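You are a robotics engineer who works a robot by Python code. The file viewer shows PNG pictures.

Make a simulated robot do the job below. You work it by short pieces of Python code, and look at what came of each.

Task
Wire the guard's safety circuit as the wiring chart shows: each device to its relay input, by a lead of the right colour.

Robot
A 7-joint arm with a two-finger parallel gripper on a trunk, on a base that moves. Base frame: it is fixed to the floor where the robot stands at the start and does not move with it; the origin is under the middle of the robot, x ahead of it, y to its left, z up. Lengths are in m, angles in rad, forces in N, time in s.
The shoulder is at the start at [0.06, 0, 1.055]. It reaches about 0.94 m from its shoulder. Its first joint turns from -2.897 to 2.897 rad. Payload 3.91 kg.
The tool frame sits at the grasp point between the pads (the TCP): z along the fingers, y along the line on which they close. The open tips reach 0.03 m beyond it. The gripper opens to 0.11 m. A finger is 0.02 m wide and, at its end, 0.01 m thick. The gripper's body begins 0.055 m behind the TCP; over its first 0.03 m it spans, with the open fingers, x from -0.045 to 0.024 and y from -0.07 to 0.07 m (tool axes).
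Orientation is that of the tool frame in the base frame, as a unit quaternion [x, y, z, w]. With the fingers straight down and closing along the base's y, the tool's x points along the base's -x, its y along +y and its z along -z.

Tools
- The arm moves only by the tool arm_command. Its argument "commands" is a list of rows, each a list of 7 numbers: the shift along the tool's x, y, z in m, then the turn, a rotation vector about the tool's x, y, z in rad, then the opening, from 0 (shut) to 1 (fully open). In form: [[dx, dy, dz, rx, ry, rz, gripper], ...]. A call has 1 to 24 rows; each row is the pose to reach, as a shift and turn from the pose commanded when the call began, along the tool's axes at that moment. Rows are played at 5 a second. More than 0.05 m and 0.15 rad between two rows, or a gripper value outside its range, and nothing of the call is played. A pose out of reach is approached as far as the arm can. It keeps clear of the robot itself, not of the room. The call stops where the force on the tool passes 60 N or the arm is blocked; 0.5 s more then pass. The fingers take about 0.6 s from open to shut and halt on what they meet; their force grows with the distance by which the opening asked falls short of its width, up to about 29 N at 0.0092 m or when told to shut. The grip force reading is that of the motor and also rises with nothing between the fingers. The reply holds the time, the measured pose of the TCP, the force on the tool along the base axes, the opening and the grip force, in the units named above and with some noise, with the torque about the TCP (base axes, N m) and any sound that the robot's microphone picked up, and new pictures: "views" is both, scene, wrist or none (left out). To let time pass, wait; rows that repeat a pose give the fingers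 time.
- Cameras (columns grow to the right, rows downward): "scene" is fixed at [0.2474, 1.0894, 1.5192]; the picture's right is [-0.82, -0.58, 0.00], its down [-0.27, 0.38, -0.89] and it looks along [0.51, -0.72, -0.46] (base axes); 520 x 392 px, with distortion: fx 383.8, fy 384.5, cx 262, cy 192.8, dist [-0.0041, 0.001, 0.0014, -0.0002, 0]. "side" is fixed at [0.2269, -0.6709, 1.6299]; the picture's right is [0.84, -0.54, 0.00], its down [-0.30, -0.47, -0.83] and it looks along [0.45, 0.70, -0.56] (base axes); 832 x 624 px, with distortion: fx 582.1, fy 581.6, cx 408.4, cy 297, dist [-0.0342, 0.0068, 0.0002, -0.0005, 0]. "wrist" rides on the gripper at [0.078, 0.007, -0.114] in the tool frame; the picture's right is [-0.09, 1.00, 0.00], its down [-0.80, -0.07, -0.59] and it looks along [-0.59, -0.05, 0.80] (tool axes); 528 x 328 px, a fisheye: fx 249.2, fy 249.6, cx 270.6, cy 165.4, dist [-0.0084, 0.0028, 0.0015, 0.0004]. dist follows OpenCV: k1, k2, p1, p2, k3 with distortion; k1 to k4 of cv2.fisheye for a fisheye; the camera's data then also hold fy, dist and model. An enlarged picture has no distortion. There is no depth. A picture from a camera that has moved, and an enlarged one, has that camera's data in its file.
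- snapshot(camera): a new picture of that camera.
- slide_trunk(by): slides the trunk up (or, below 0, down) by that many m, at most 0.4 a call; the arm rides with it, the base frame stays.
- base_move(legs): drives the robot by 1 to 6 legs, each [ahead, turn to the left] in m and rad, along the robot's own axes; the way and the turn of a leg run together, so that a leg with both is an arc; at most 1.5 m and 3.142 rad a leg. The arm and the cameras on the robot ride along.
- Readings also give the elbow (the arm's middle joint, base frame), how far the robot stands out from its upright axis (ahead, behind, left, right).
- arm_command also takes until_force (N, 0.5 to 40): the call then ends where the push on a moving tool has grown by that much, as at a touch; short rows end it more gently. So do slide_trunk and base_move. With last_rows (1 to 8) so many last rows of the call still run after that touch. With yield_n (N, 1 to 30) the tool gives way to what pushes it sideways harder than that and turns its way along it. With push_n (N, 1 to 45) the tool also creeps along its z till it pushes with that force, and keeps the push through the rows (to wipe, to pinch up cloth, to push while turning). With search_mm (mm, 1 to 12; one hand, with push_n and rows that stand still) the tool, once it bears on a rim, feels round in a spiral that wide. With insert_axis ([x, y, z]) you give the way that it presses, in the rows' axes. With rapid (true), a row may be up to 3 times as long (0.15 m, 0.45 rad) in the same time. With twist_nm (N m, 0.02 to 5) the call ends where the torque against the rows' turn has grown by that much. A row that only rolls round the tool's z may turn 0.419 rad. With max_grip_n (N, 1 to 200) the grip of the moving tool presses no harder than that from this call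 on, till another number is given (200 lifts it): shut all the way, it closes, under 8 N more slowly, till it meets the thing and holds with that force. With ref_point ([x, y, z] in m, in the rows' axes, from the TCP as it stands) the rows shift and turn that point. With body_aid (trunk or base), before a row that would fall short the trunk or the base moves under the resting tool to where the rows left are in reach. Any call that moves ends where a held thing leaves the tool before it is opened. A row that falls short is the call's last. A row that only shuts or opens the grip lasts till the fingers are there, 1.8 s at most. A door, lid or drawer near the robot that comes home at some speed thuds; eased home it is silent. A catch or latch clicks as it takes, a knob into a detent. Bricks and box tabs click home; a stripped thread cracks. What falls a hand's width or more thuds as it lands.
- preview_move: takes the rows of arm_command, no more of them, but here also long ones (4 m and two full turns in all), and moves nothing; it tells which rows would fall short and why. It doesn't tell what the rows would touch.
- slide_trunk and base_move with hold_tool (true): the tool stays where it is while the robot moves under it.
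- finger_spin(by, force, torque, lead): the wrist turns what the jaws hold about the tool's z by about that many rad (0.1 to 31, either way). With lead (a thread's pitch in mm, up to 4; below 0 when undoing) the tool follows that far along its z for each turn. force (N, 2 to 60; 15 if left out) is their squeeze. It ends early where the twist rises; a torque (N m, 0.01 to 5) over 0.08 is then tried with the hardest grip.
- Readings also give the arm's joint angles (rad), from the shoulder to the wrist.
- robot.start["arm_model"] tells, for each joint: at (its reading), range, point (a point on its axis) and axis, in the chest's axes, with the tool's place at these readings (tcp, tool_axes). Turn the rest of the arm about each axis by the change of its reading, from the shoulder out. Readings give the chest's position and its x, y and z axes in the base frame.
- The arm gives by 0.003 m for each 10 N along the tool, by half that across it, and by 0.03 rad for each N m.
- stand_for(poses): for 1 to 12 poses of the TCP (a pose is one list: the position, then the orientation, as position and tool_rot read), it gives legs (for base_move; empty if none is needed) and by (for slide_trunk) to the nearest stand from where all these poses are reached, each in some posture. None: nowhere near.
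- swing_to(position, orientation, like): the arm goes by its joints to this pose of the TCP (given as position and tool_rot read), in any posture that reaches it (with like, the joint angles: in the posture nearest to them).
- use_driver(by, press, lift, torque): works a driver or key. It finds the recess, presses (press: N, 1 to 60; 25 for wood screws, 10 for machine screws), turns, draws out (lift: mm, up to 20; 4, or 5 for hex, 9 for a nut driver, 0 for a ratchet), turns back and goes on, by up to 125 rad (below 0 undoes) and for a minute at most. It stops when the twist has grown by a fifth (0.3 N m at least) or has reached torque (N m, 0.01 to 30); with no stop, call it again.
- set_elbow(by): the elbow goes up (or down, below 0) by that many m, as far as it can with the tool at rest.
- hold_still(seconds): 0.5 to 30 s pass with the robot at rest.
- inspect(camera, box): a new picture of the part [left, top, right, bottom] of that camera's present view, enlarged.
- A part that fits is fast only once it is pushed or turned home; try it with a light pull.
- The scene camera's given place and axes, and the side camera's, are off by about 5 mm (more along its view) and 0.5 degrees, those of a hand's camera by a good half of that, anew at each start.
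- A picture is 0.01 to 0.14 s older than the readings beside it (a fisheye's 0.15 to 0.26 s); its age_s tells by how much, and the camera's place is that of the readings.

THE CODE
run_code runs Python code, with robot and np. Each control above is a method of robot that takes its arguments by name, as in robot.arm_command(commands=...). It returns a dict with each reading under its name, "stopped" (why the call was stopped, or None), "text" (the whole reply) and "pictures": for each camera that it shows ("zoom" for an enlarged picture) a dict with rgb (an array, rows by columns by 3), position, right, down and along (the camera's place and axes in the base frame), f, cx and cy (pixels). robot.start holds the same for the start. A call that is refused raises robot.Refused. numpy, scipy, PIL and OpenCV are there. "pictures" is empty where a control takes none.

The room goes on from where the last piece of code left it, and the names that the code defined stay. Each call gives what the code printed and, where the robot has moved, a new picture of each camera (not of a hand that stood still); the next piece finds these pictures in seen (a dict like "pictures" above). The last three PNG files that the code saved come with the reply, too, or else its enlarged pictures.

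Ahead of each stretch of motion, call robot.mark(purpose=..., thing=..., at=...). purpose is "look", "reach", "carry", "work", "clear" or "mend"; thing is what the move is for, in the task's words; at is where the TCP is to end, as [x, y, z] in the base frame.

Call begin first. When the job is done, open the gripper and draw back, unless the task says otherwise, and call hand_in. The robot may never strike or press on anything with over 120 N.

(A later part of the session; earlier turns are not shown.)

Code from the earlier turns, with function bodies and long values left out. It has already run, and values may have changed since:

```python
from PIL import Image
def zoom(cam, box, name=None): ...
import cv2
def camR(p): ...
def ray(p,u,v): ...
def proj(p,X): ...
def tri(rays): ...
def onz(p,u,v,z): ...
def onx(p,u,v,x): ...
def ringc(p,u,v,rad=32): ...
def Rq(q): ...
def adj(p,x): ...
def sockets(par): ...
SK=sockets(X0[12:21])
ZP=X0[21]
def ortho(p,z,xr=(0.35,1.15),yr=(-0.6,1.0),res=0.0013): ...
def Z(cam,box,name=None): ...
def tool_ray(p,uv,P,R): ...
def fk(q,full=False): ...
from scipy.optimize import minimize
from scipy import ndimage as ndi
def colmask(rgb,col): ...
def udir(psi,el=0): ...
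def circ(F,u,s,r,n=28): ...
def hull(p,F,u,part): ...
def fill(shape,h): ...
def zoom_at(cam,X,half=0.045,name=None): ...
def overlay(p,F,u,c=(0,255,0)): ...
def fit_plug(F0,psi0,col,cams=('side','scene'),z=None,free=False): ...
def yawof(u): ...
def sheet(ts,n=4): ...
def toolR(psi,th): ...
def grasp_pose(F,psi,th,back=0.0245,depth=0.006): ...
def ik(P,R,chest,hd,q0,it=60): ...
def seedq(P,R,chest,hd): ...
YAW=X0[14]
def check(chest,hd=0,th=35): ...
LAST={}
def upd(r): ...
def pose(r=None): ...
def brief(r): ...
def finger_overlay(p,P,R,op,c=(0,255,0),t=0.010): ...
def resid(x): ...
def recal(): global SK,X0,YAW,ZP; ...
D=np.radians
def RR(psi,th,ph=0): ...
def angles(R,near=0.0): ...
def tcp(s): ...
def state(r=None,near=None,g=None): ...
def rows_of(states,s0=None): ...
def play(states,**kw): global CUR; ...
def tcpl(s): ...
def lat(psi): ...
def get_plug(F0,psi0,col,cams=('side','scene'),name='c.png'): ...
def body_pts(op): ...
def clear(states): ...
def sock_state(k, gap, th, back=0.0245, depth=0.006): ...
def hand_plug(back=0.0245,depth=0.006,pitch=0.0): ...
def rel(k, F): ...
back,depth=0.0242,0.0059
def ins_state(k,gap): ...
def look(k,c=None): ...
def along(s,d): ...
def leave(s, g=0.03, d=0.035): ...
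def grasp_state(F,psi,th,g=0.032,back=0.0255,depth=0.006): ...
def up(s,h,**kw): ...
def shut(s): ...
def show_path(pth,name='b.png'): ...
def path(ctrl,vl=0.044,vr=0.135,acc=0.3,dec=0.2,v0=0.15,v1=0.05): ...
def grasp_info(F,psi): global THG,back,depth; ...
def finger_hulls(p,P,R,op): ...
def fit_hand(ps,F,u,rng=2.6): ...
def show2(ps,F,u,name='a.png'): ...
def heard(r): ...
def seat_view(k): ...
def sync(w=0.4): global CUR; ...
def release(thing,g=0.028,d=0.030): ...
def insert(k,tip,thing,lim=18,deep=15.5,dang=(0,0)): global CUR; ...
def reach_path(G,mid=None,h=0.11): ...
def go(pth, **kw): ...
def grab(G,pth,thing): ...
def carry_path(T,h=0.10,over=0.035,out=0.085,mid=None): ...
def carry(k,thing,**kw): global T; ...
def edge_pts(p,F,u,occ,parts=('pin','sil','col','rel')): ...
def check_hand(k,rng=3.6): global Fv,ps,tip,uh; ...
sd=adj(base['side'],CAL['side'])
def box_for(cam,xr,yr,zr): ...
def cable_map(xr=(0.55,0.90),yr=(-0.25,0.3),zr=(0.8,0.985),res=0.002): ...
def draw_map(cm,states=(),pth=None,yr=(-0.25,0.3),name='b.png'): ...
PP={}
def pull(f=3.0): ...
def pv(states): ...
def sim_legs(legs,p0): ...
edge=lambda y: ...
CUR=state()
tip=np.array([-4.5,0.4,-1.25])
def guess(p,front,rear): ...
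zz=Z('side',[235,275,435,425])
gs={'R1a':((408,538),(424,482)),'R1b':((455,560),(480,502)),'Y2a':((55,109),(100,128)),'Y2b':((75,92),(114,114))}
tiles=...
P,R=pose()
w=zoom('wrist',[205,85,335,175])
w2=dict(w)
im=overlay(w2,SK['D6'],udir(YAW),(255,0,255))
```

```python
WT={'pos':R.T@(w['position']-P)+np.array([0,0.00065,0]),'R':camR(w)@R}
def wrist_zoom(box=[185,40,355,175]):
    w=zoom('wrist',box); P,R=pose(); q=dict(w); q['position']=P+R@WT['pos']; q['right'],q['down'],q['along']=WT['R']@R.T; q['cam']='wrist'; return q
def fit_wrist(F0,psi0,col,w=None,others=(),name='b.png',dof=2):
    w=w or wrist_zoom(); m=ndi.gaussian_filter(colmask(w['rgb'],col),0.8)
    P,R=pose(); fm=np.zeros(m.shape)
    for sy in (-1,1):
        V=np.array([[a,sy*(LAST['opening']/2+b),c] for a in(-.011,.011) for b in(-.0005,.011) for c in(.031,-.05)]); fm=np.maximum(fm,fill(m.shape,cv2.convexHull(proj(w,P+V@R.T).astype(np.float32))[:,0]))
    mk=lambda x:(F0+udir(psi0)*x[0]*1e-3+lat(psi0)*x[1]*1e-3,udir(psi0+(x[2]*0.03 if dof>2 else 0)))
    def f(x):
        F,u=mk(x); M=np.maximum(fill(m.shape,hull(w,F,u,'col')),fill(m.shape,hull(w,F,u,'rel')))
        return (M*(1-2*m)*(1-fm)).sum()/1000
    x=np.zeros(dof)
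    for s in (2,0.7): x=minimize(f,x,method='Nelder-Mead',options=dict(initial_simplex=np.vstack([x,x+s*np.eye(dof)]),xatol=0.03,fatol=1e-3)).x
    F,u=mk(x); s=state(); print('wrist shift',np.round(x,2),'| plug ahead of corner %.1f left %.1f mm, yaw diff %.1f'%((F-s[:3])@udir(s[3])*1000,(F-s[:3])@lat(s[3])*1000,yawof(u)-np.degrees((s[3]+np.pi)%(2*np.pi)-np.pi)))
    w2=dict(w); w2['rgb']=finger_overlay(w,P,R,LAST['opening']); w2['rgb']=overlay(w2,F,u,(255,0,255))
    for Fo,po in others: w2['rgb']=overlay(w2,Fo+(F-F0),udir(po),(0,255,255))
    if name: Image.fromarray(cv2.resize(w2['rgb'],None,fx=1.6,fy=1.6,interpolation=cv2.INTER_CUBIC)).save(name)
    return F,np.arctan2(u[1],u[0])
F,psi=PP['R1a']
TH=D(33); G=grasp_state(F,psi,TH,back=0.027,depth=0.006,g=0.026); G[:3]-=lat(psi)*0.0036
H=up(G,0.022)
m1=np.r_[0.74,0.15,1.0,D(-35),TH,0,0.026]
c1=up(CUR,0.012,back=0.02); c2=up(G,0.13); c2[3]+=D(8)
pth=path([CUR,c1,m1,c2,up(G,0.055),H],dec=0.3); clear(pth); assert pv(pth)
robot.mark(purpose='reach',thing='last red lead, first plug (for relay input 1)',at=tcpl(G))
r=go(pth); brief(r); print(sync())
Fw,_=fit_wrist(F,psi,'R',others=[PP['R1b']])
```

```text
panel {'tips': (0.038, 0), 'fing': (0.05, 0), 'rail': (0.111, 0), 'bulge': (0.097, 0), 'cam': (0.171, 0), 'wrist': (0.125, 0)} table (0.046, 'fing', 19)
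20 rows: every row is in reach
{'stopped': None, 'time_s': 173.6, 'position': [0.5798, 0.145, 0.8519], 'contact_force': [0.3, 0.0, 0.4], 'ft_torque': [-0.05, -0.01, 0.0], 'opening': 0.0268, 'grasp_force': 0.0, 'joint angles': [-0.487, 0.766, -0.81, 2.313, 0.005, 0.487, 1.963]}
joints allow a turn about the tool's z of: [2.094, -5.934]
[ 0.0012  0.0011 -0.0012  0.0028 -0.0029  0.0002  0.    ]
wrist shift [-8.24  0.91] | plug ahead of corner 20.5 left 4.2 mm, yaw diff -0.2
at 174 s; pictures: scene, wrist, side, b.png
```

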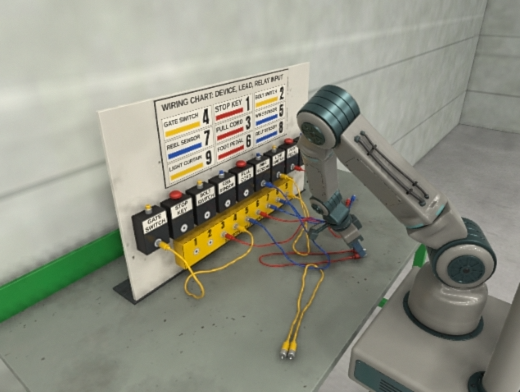

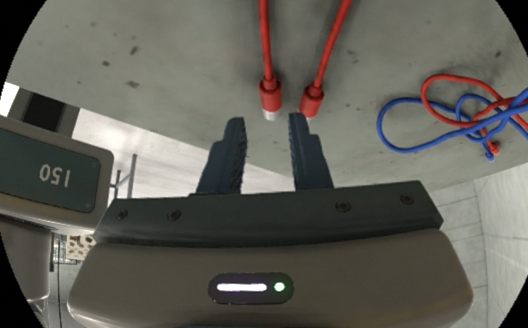

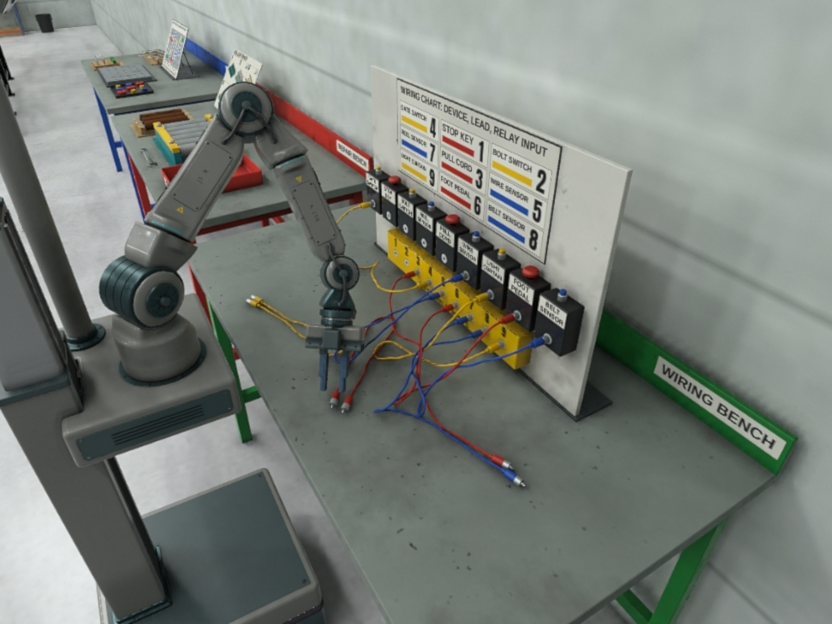

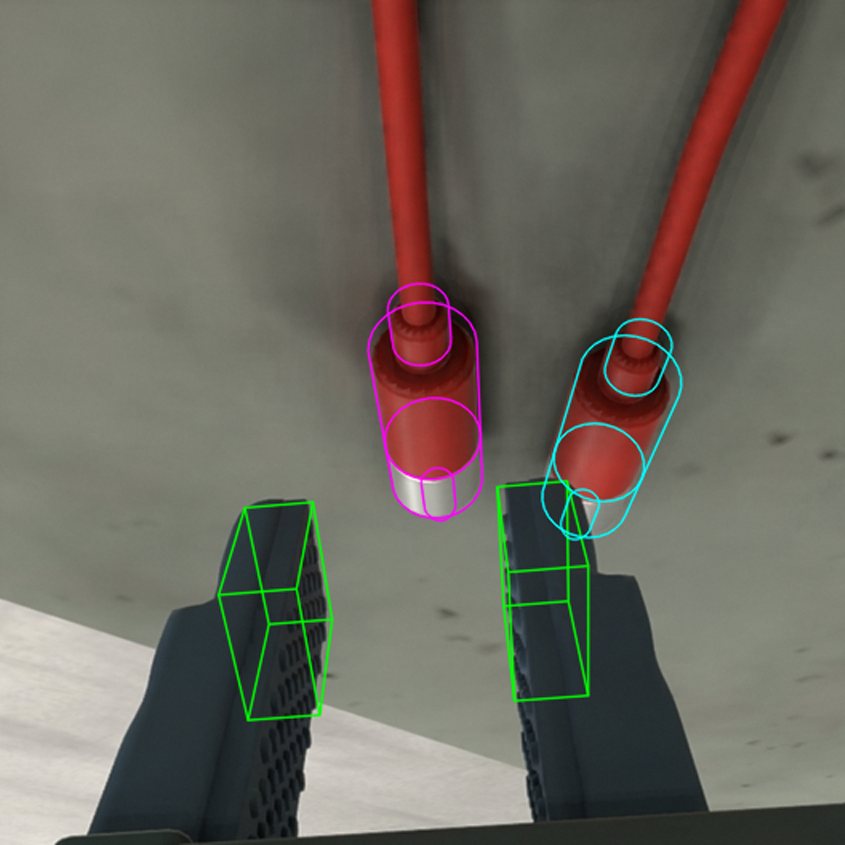

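```python
def fit_fingers(cams=('side','scene'),name='a.png',rng=3.5):
    P,R=pose(); op=LAST['opening']; s=state(); rays=[]; ims=[]; pp=[]
    C=P+R@np.array([0,0,0.022])
    for c in cams:
        p=zoom_at(c,C,0.028); pp.append(p); sc_=p['f']/((C-p['position'])@p['along'])/1000
        lab=cv2.cvtColor(p['rgb'],cv2.COLOR_RGB2LAB).astype(float)
        f=p['rgb'].astype(float)+3; m=np.clip(((f[...,2]-f[...,0])/f.sum(2)-0.035)/0.06,0,1)
        Ms=[];Os=[]
        def mask(z0,grow):
            M=np.zeros(m.shape)
            for sy in(-1,1):
                V=np.array([[a*(0.0096+grow),sy*(op/2+b),c_] for a in(-1,1) for b in(0.0003-grow,0.0097+grow) for c_ in(0.0297+grow,z0)]); M=np.maximum(M,fill(m.shape,cv2.convexHull(proj(p,P+V@R.T).astype(np.float32))[:,0]))
            return M
        inn=mask(0.016,0); ring=np.clip(mask(0.018,0.002)-mask(-0.02,0),0,1); band=np.clip(inn-mask(-0.02,-0.002),0,1)
        Kk=(band/band.sum()-ring/ring.sum()).astype(np.float32); n=int(rng*sc_)
        S=cv2.matchTemplate(cv2.copyMakeBorder(m.astype(np.float32),n,n,n,n,cv2.BORDER_REPLICATE),Kk,cv2.TM_CCORR)
        j,i=np.unravel_index(S.argmax(),S.shape); sh=np.array([i-n,j-n]); print(c,np.round(sh/sc_,2),round(float(S.max()),2))
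        if S.max()>0.45: rays.append(ray(p,*(proj(p,C)[0]+sh)))
    A=np.eye(3)*0.03; b=A@C
    for o,dd in rays: M=np.eye(3)-np.outer(dd,dd);A=A+M;b=b+M@o
    d=np.linalg.solve(A,b)-C
    Image.fromarray(np.hstack([cv2.resize(finger_overlay(p,P+d,R,op),(624,470)) for p in pp])).save(name)
    print('true - reading (mm)',np.round(d*1000,2)); return d
dF=fit_fingers(); s=state(); Ct=s[:3]+dF
print('ahead',(F-Ct)@udir(psi),'left',(F-Ct)@lat(psi),'height over axis',Ct[2]-ZP)
```

```text
side [-0.54  0.27] 0.71
scene [0.58 0.39] 0.81
true - reading (mm) [-0.61  0.06 -0.14]
ahead 0.028335252242788572 left 0.003884620265824789 height over axis 0.014646046056657758
at 174 s; pictures: a.png
```

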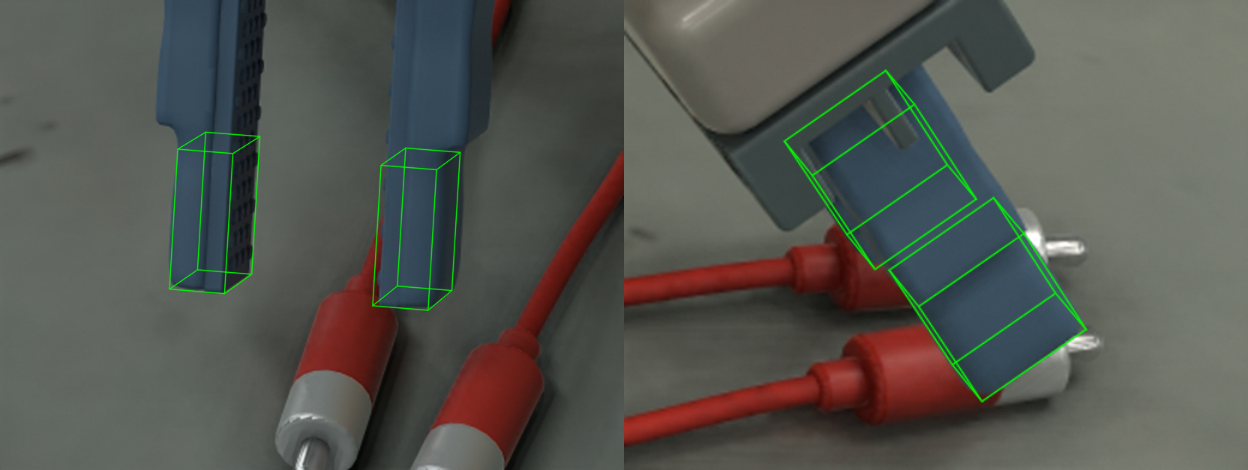

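```python
dz=-(Ct[2]-ZP+0.0058)
r=play([up(CUR,dz*t) for t in (0.25,0.5,0.75,1.0)],until_force=4); brief(r)
assert not r['stopped']
r=play([shut(up(CUR,0,left=0.0015))]); brief(r); sync(0.3); grasp_info(F,psi)
assert 0.012<r['opening']<0.0148
T=sock_state('R1',0.007,TH,back,depth+0.0005)
c2=up(CUR,0.09,back=0.02); c2[3]+=D(8)
m1=np.r_[0.68,0.33,0.965,D(-65),TH,0,0]
c3=up(T,0.045,back=0.07); c3[3]-=D(10)
pth=path([CUR,up(CUR,0.025),c2,m1,c3,up(T,0.005,back=0.025),T],dec=0.22,vr=0.142); clear(pth); assert pv(pth)
robot.mark(purpose='carry',thing='last red lead, first plug to relay input 1',at=tcpl(T))
r=go(pth); brief(r); print(sync()); check_hand('R1')
```

```text
{'stopped': None, 'time_s': 174.8, 'position': [0.5786, 0.1431, 0.8321], 'contact_force': [-0.6, 0.5, 0.2], 'ft_torque': [-0.03, 0.03, -0.01], 'opening': 0.0268, 'grasp_force': 0.1, 'joint angles': [-0.452, 0.815, -0.77, 2.306, 0.031, 0.442, 1.962]}
joints allow a turn about the tool's z of: [2.094, -6.109]
{'stopped': None, 'time_s': 175.5, 'position': [0.58, 0.1414, 0.8327], 'contact_force': [-0.5, 0.1, 1.3], 'ft_torque': [0.01, 0.0, -0.01], 'opening': 0.0136, 'grasp_force': 28.9, 'joint angles': [-0.449, 0.817, -0.77, 2.3, 0.031, 0.445, 1.96]}
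joints allow a turn about the tool's z of: [2.094, -6.109]
back 0.0260 depth 0.0044 lateral 0.0007 tilt 32.9
panel {'tips': (0.026, 19), 'fing': (0.039, 19), 'rail': (0.061, 19), 'bulge': (0.045, 19), 'cam': (0.16, 19), 'wrist': (0.073, 19)} table (0.039, 'fing', 0)
20 rows: every row is in reach
{'stopped': None, 'time_s': 180.0, 'position': [0.8762, 0.4671, 0.8997], 'contact_force': [-0.7, 0.9, -0.6], 'ft_torque': [-0.03, -0.01, -0.02], 'opening': 0.0136, 'grasp_force': 28.7, 'joint angles': [-0.571, 0.649, -0.264, 1.909, -0.66, 0.07, 1.023]}
joints allow a turn about the tool's z of: [3.84, -4.712]
[ 0.0014  0.     -0.0003  0.0003  0.0062  0.0013  0.    ]
side shift mm [ 0.7  -0.32] score 0.77
scene shift mm [-0.79 -0.3 ] score 0.55
miss mm [np.float64(0.03), np.float64(0.03)]
tip [-4.66  0.23 -0.01] model [-5.59  0.06 -0.05] yaw err 0.02
at 180 s; pictures: scene, wrist, side, a.png, b.png
```

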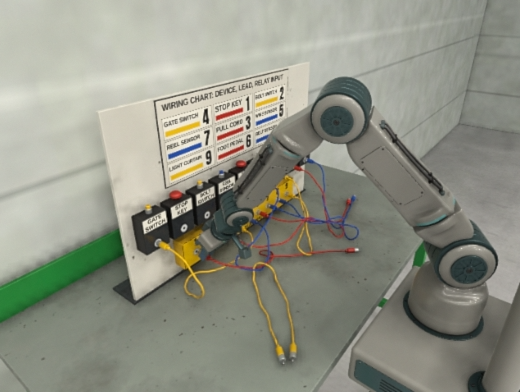

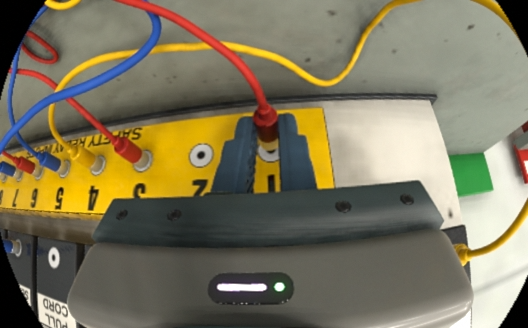

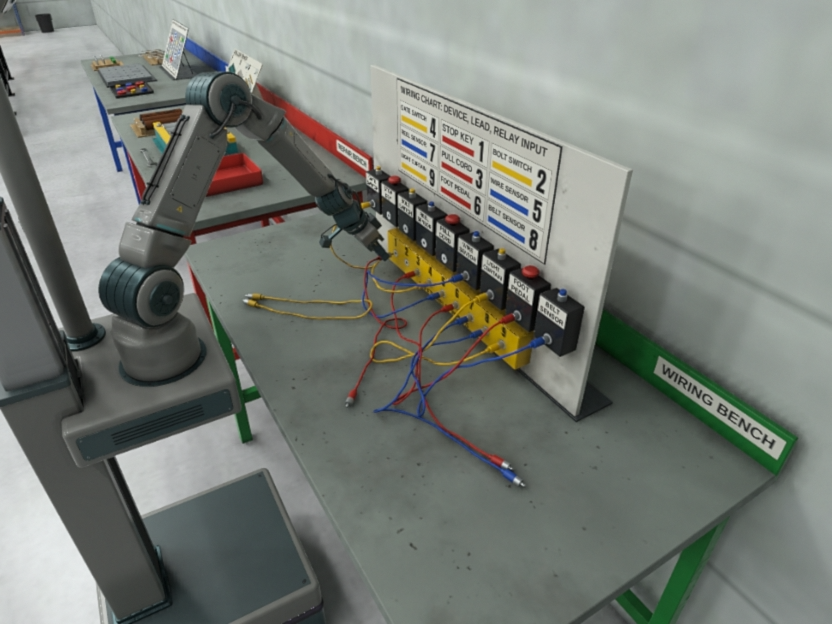

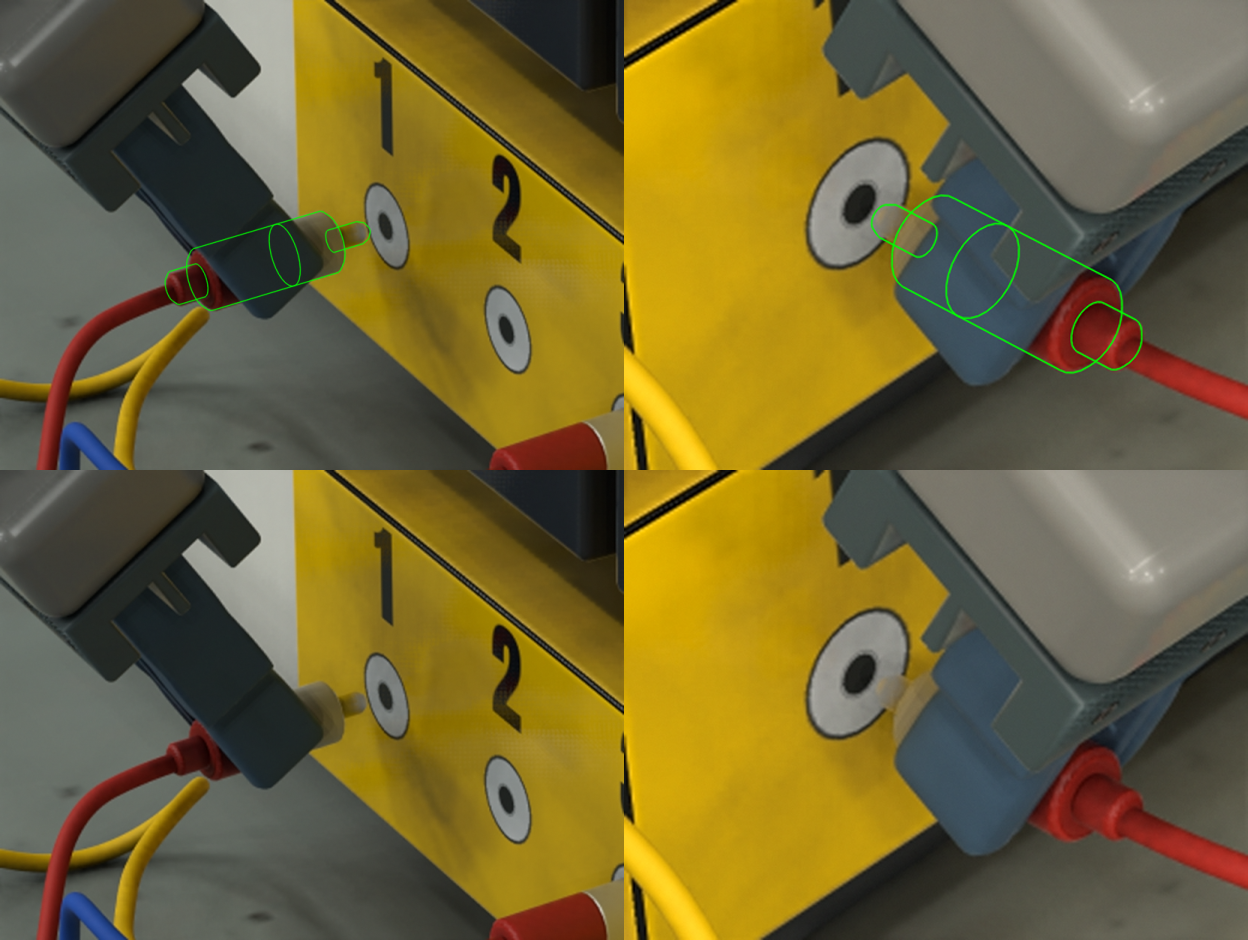

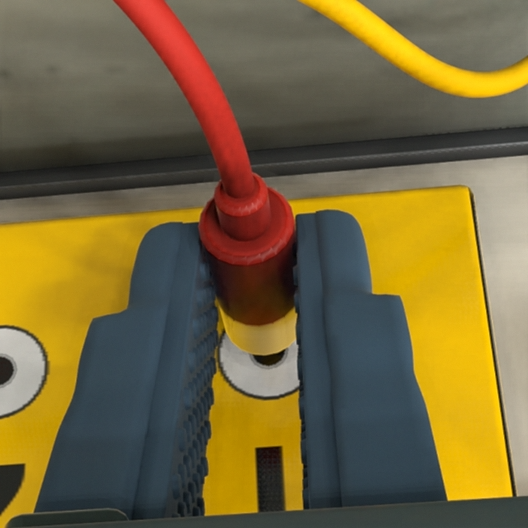

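```python
ok=insert('R1',tip,'last red lead, press plug home in relay input 1 and try it')
zs=Z('scene',[245,305,325,375],'c.png'); Z('side',[235,245,475,425],'b.png');
```

```text
push: None | heard snap | force [-8.6  0.4  0.9] | tip [ 8.8 -1.5  0.4] | q [-0.499, 0.668, -0.188, 1.848, -0.654, 0.12, 0.988]
pull: force [2.5, 0.4, -2.0] moved mm 0.08 None
OK
at 183 s; pictures: scene, wrist, side, a.png, c.png, b.png
```

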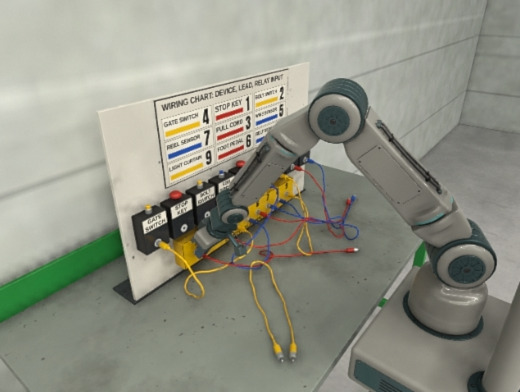

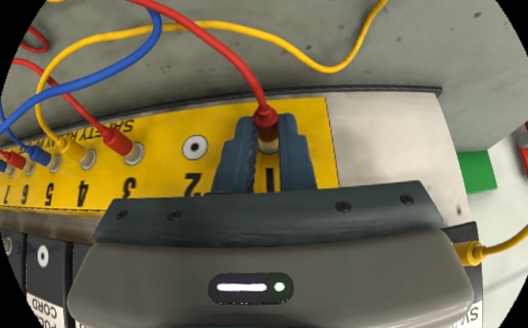

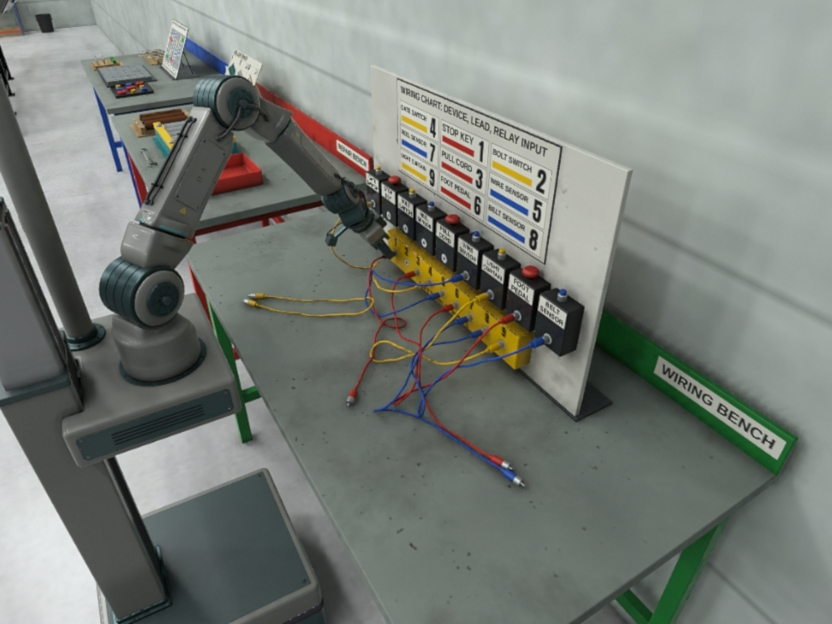

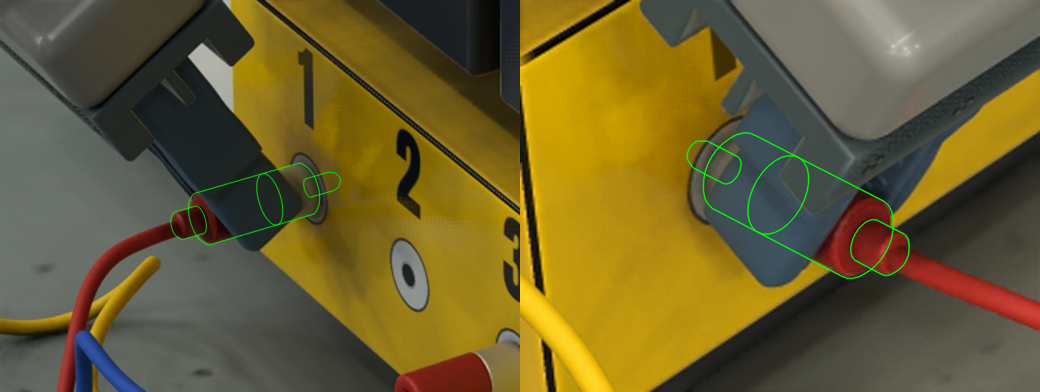

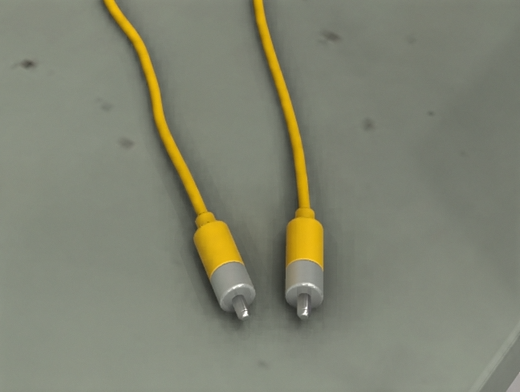

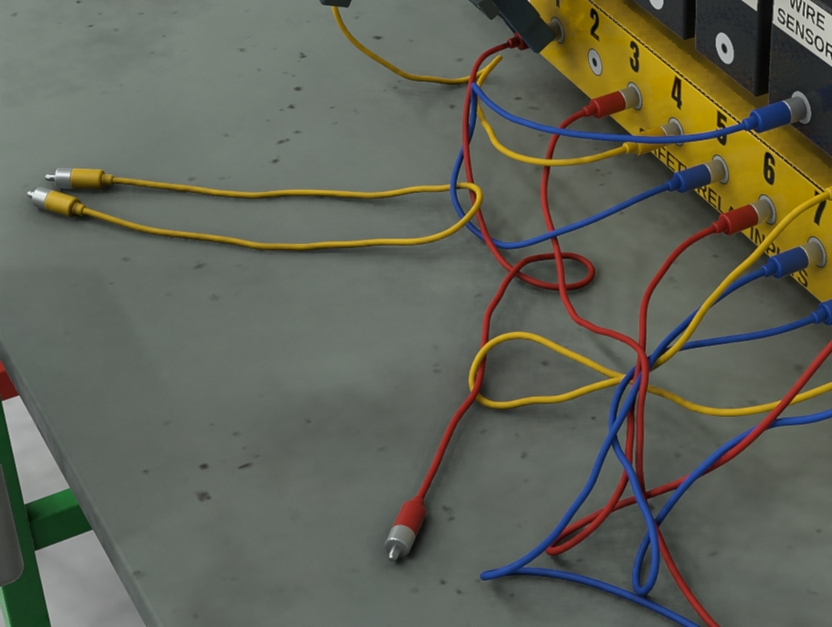

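```python
release('last red lead, plug in relay input 1')
for k,(a,b) in {'Y2a':((304,298),(305,215)),'Y2b':((238,298),(206,220))}.items():
    F_,p_=guess(zs,a,b); PP[k]=get_plug(F_,p_,'Y',name=k[-1]+'.png')
d=PP['Y2b'][0]-PP['Y2a'][0]; print(d@udir(PP['Y2a'][1]),d@lat(PP['Y2a'][1]),np.degrees(PP['Y2a'][1]),np.degrees(PP['Y2b'][1]))
za=Z('side',[335,240,475,345],'a.png'); zb=Z('scene',[180,190,310,290]); Image.fromarray(cv2.resize(zb['rgb'],None,fx=1.6,fy=1.6,interpolation=cv2.INTER_CUBIC)).save('b.png')
cm=cable_map(xr=(0.66,0.91),yr=(0.1,0.6)); draw_map(cm,[sock_state('R2',0.007,D(36))],None,yr=(0.1,0.6),name='c.png')
```

```text
release None [0.1, 0.2, 0.3] [ 0.0005 -0.0004  0.0019  0.0002 -0.0001  0.0007] None
side [0.5424 0.5667 0.8065] 119.8
scene [0.5413 0.5661 0.8065] 121.0
side [0.5626 0.5821 0.8065] 142.1
scene [0.5618 0.5816 0.8065] 142.5
0.0030404476549609123 -0.025400812592885794 120.38793489436495 142.32439965700215
at 185 s; pictures: scene, wrist, side, a.png, b.png, c.png
```

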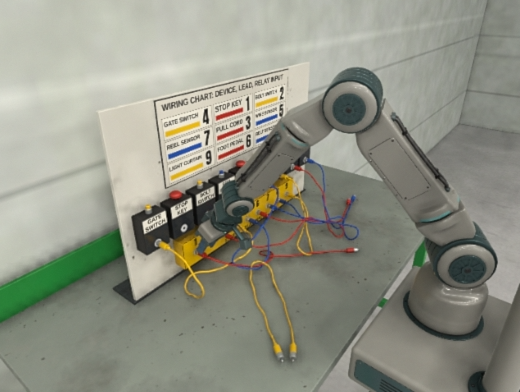

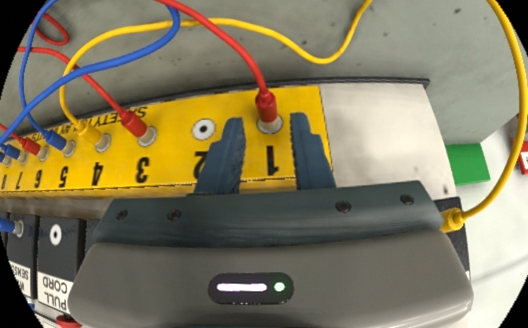

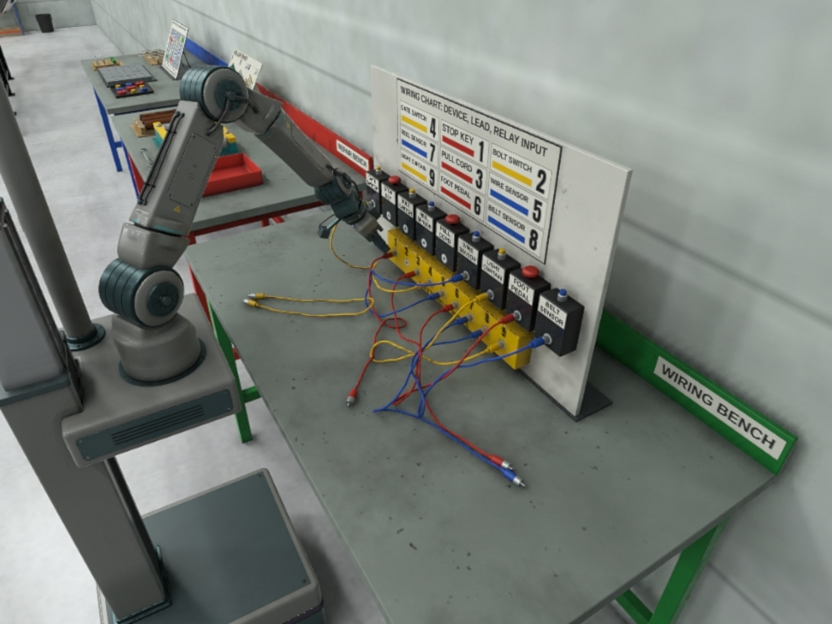

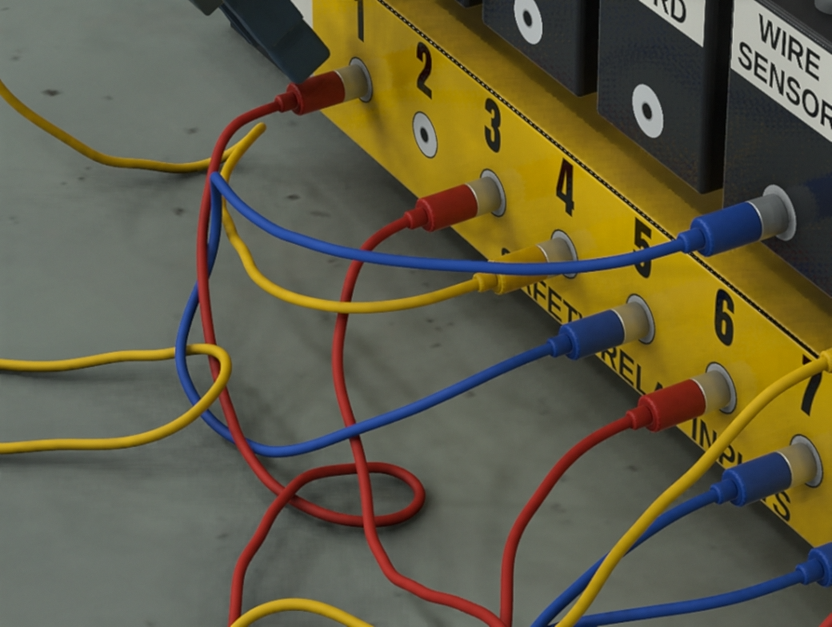

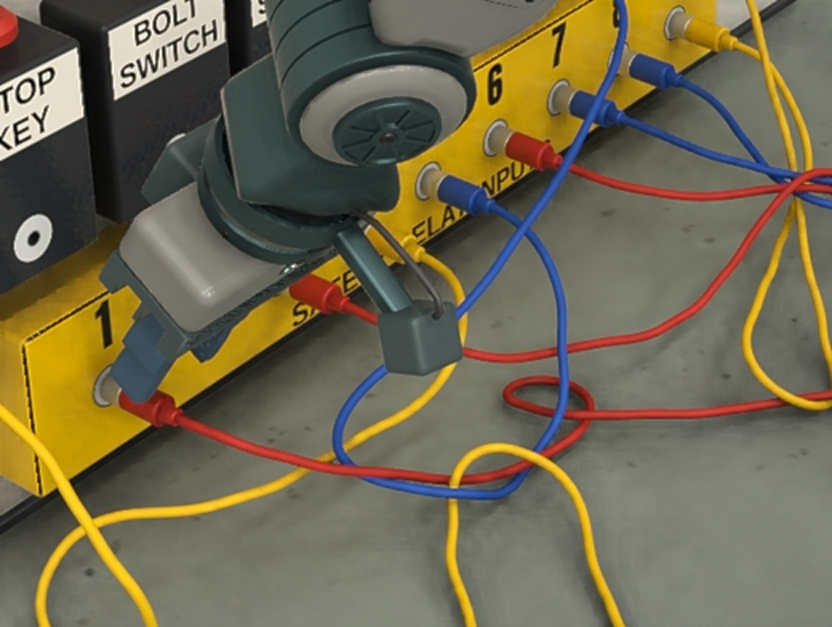

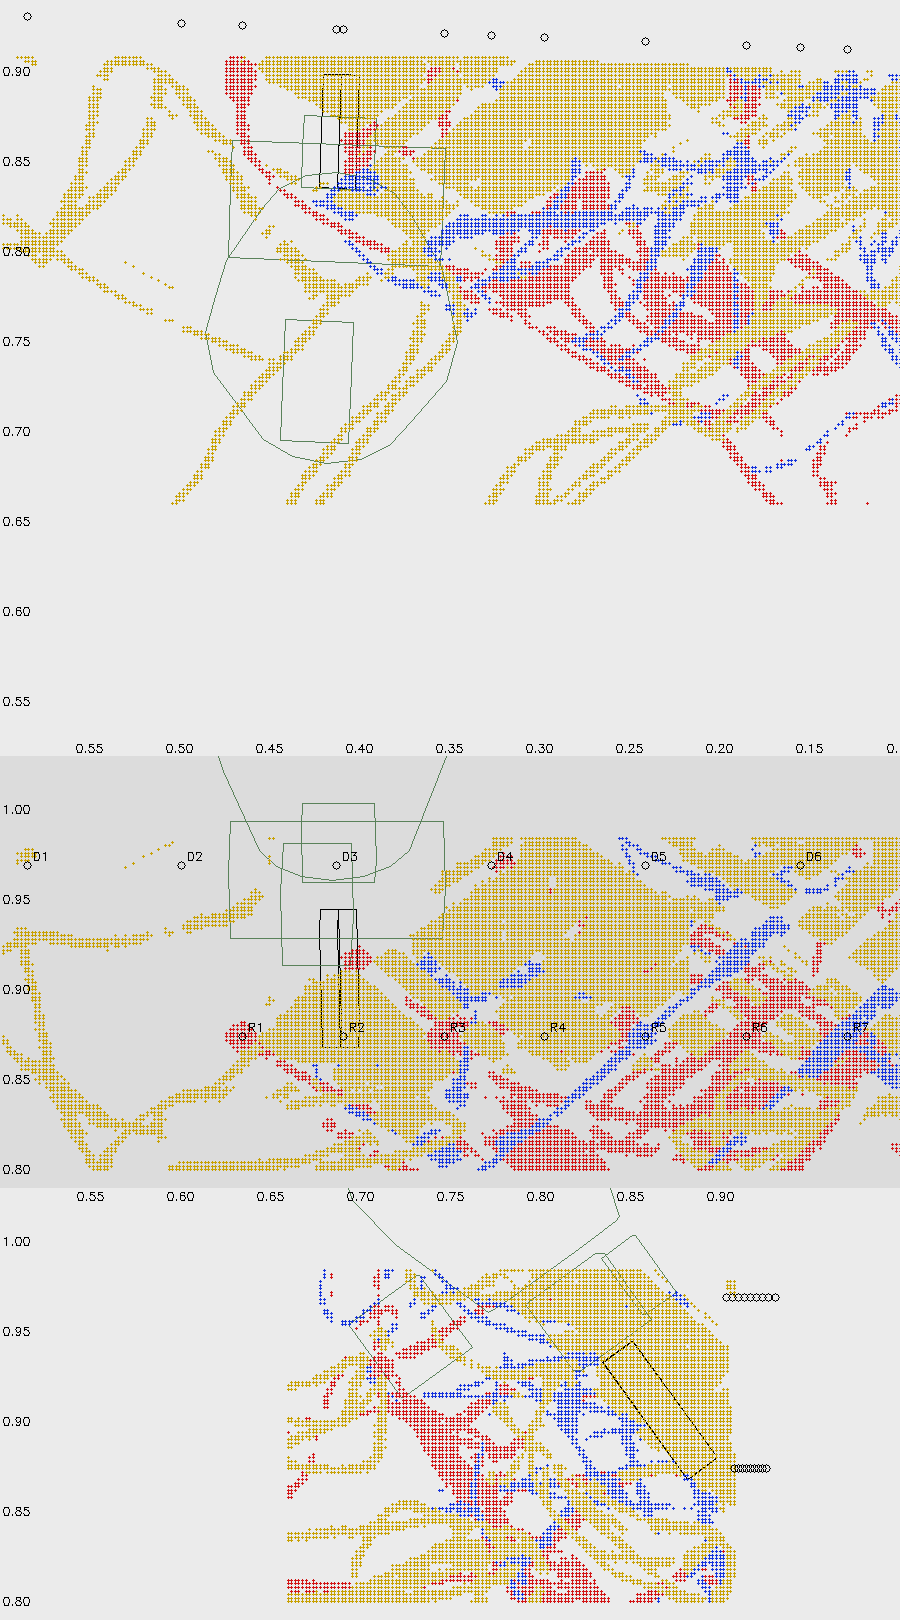

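```python
F,psi=PP['Y2a']
TH=D(34); G=grasp_state(F,psi,TH,back=0.0275,depth=0.006,g=0.026); G[:3]+=lat(psi)*0.002
H=up(G,0.02)
m1=np.r_[0.74,0.48,0.98,D(35),TH,0,0.026]
c1=up(CUR,0.03,back=0.025); c2=up(G,0.12); c2[3]-=D(8)
pth=path([CUR,c1,m1,c2,up(G,0.055),H],dec=0.3,vr=0.142); clear(pth); assert pv(pth)
robot.mark(purpose='reach',thing='last yellow lead, first plug (for relay input 2)',at=tcpl(G))
r=go(pth); brief(r); print(sync())
Fw,_=fit_wrist(F,psi,'Y',others=[PP['Y2b']])
dF=fit_fingers(); s=state(); Ct=s[:3]+dF
print('ahead',(F-Ct)@udir(psi),'left',(F-Ct)@lat(psi),'height over axis',Ct[2]-ZP)
```

```text
panel {'tips': (0.036, 0), 'fing': (0.049, 0), 'rail': (0.071, 0), 'bulge': (0.055, 0), 'cam': (0.17, 0), 'wrist': (0.084, 0)} table (0.044, 'fing', 18)
19 rows: every row is in reach
{'stopped': None, 'time_s': 188.7, 'position': [0.5563, 0.5343, 0.8527], 'contact_force': [0.0, 0.0, 1.0], 'ft_torque': [0.02, -0.02, 0.01], 'opening': 0.026, 'grasp_force': 0.1, 'joint angles': [0.625, 1.143, 1.223, 2.41, -1.0, 0.55, -0.855]}
joints allow a turn about the tool's z of: [5.76, -2.443]
[-0.0021 -0.0001  0.0018  0.0002  0.0006  0.0037  0.    ]
wrist shift [-1.52  1.6 ] | plug ahead of corner 25.0 left -2.3 mm, yaw diff -0.0
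side [0.99 0.66] 0.81
scene [-0.71  0.57] 0.71
true - reading (mm) [ 0.79  0.07 -1.15]
ahead 0.026831668566198185 left -0.003147726494562297 height over axis 0.014609339678874678
at 189 s; pictures: scene, wrist, side, b.png, a.png
```

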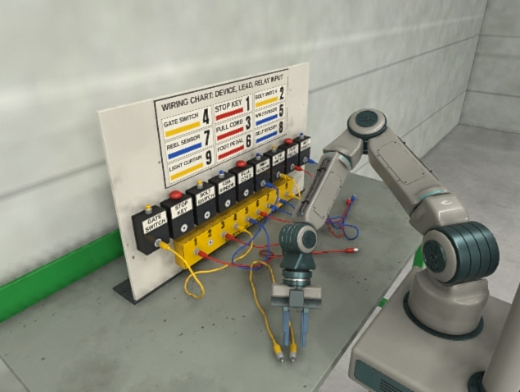

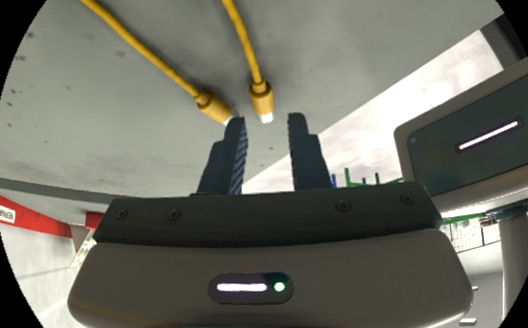

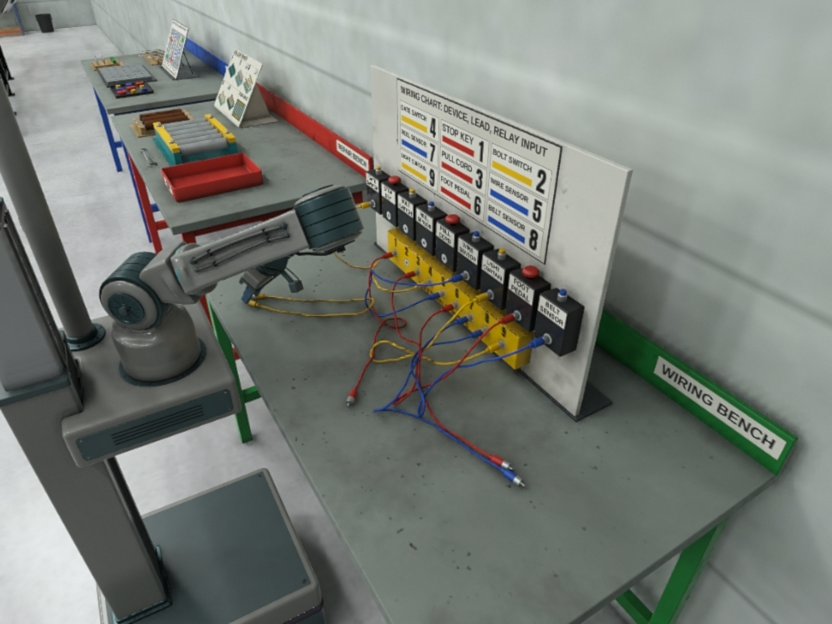

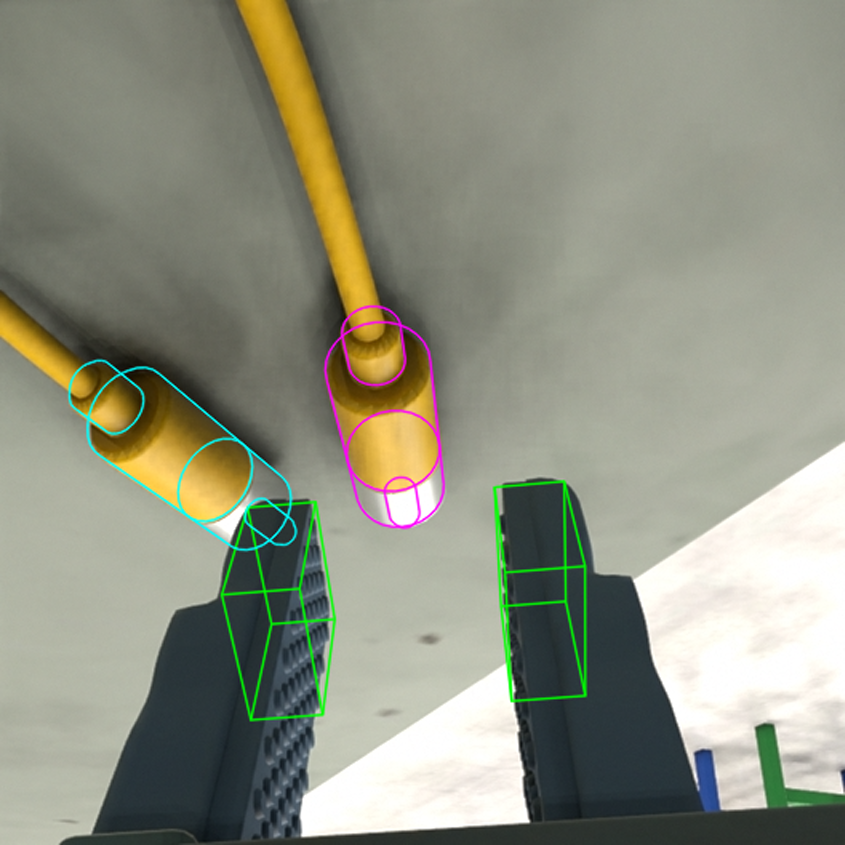

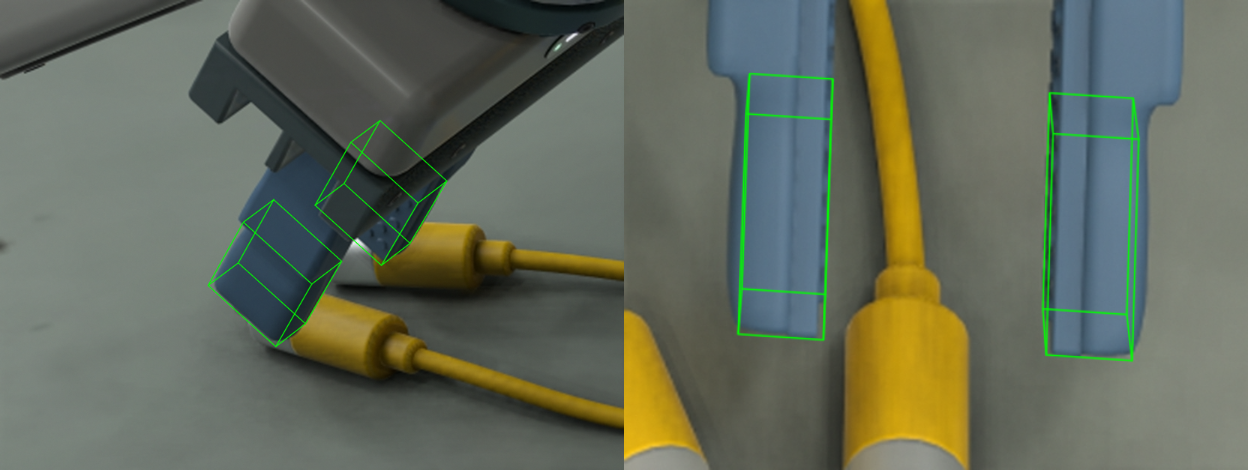

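```python
dz=-(Ct[2]-ZP+0.0058)
r=play([up(CUR,dz*t) for t in (0.25,0.5,0.75,1.0)],until_force=4); brief(r)
assert not r['stopped']
r=play([shut(up(CUR,0,left=-0.001))]); brief(r); sync(0.3); grasp_info(F,psi)
assert 0.012<r['opening']<0.0148
T=sock_state('R2',0.007,TH,back,depth+0.0008)
c2=up(CUR,0.09,back=0.01); c2[3]-=D(8)
m1=np.r_[0.70,0.45,0.955,D(55),TH,0,0]
c3=up(T,0.055,back=0.055); c3[3]+=D(8)
pth=path([CUR,up(CUR,0.025),c2,m1,c3,up(T,0.008,back=0.02),T],dec=0.22,vr=0.142); clear(pth); assert pv(pth)
robot.mark(purpose='carry',thing='last yellow lead, first plug to relay input 2',at=tcpl(T))
r=go(pth); brief(r); print(sync()); check_hand('R2')
```

```text
{'stopped': None, 'time_s': 189.9, 'position': [0.5581, 0.5333, 0.8313], 'contact_force': [-0.8, 0.6, 0.1], 'ft_torque': [0.01, 0.0, -0.01], 'opening': 0.026, 'grasp_force': 0.0, 'joint angles': [0.588, 1.159, 1.152, 2.4, -1.051, 0.504, -0.845]}
joints allow a turn about the tool's z of: [5.934, -2.443]
{'stopped': None, 'time_s': 190.4, 'position': [0.5576, 0.5347, 0.8313], 'contact_force': [0.1, -0.6, 0.1], 'ft_torque': [0.02, 0.0, 0.03], 'opening': 0.0136, 'grasp_force': 29.1, 'joint angles': [0.59, 1.162, 1.154, 2.396, -1.047, 0.508, -0.85]}
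joints allow a turn about the tool's z of: [5.934, -2.443]
back 0.0268 depth 0.0056 lateral -0.0024 tilt 34.1
panel {'tips': (0.027, 19), 'fing': (0.041, 19), 'rail': (0.063, 19), 'bulge': (0.047, 19), 'cam': (0.162, 19), 'wrist': (0.076, 19)} table (0.037, 'fing', 0)
20 rows: every row is in reach
{'stopped': None, 'time_s': 194.8, 'position': [0.8725, 0.4106, 0.8983], 'contact_force': [0.2, 0.7, 0.4], 'ft_torque': [-0.02, 0.02, -0.01], 'opening': 0.0136, 'grasp_force': 28.5, 'joint angles': [-0.45, 0.618, -0.248, 1.977, -0.122, -0.019, 0.382]}
joints allow a turn about the tool's z of: [4.363, -5.411]
[ 0.001  -0.0005 -0.0001  0.0047 -0.0006  0.0023  0.    ]
side shift mm [ 0.01 -0.31] score 0.67
scene shift mm [-1.08  0.56] score 0.47
miss mm [np.float64(0.04), np.float64(0.04)]
tip [-5.35  0.65 -0.72] model [-5.93 -0.31 -0.37] yaw err 0.27
at 195 s; pictures: scene, wrist, side, a.png, b.png
```

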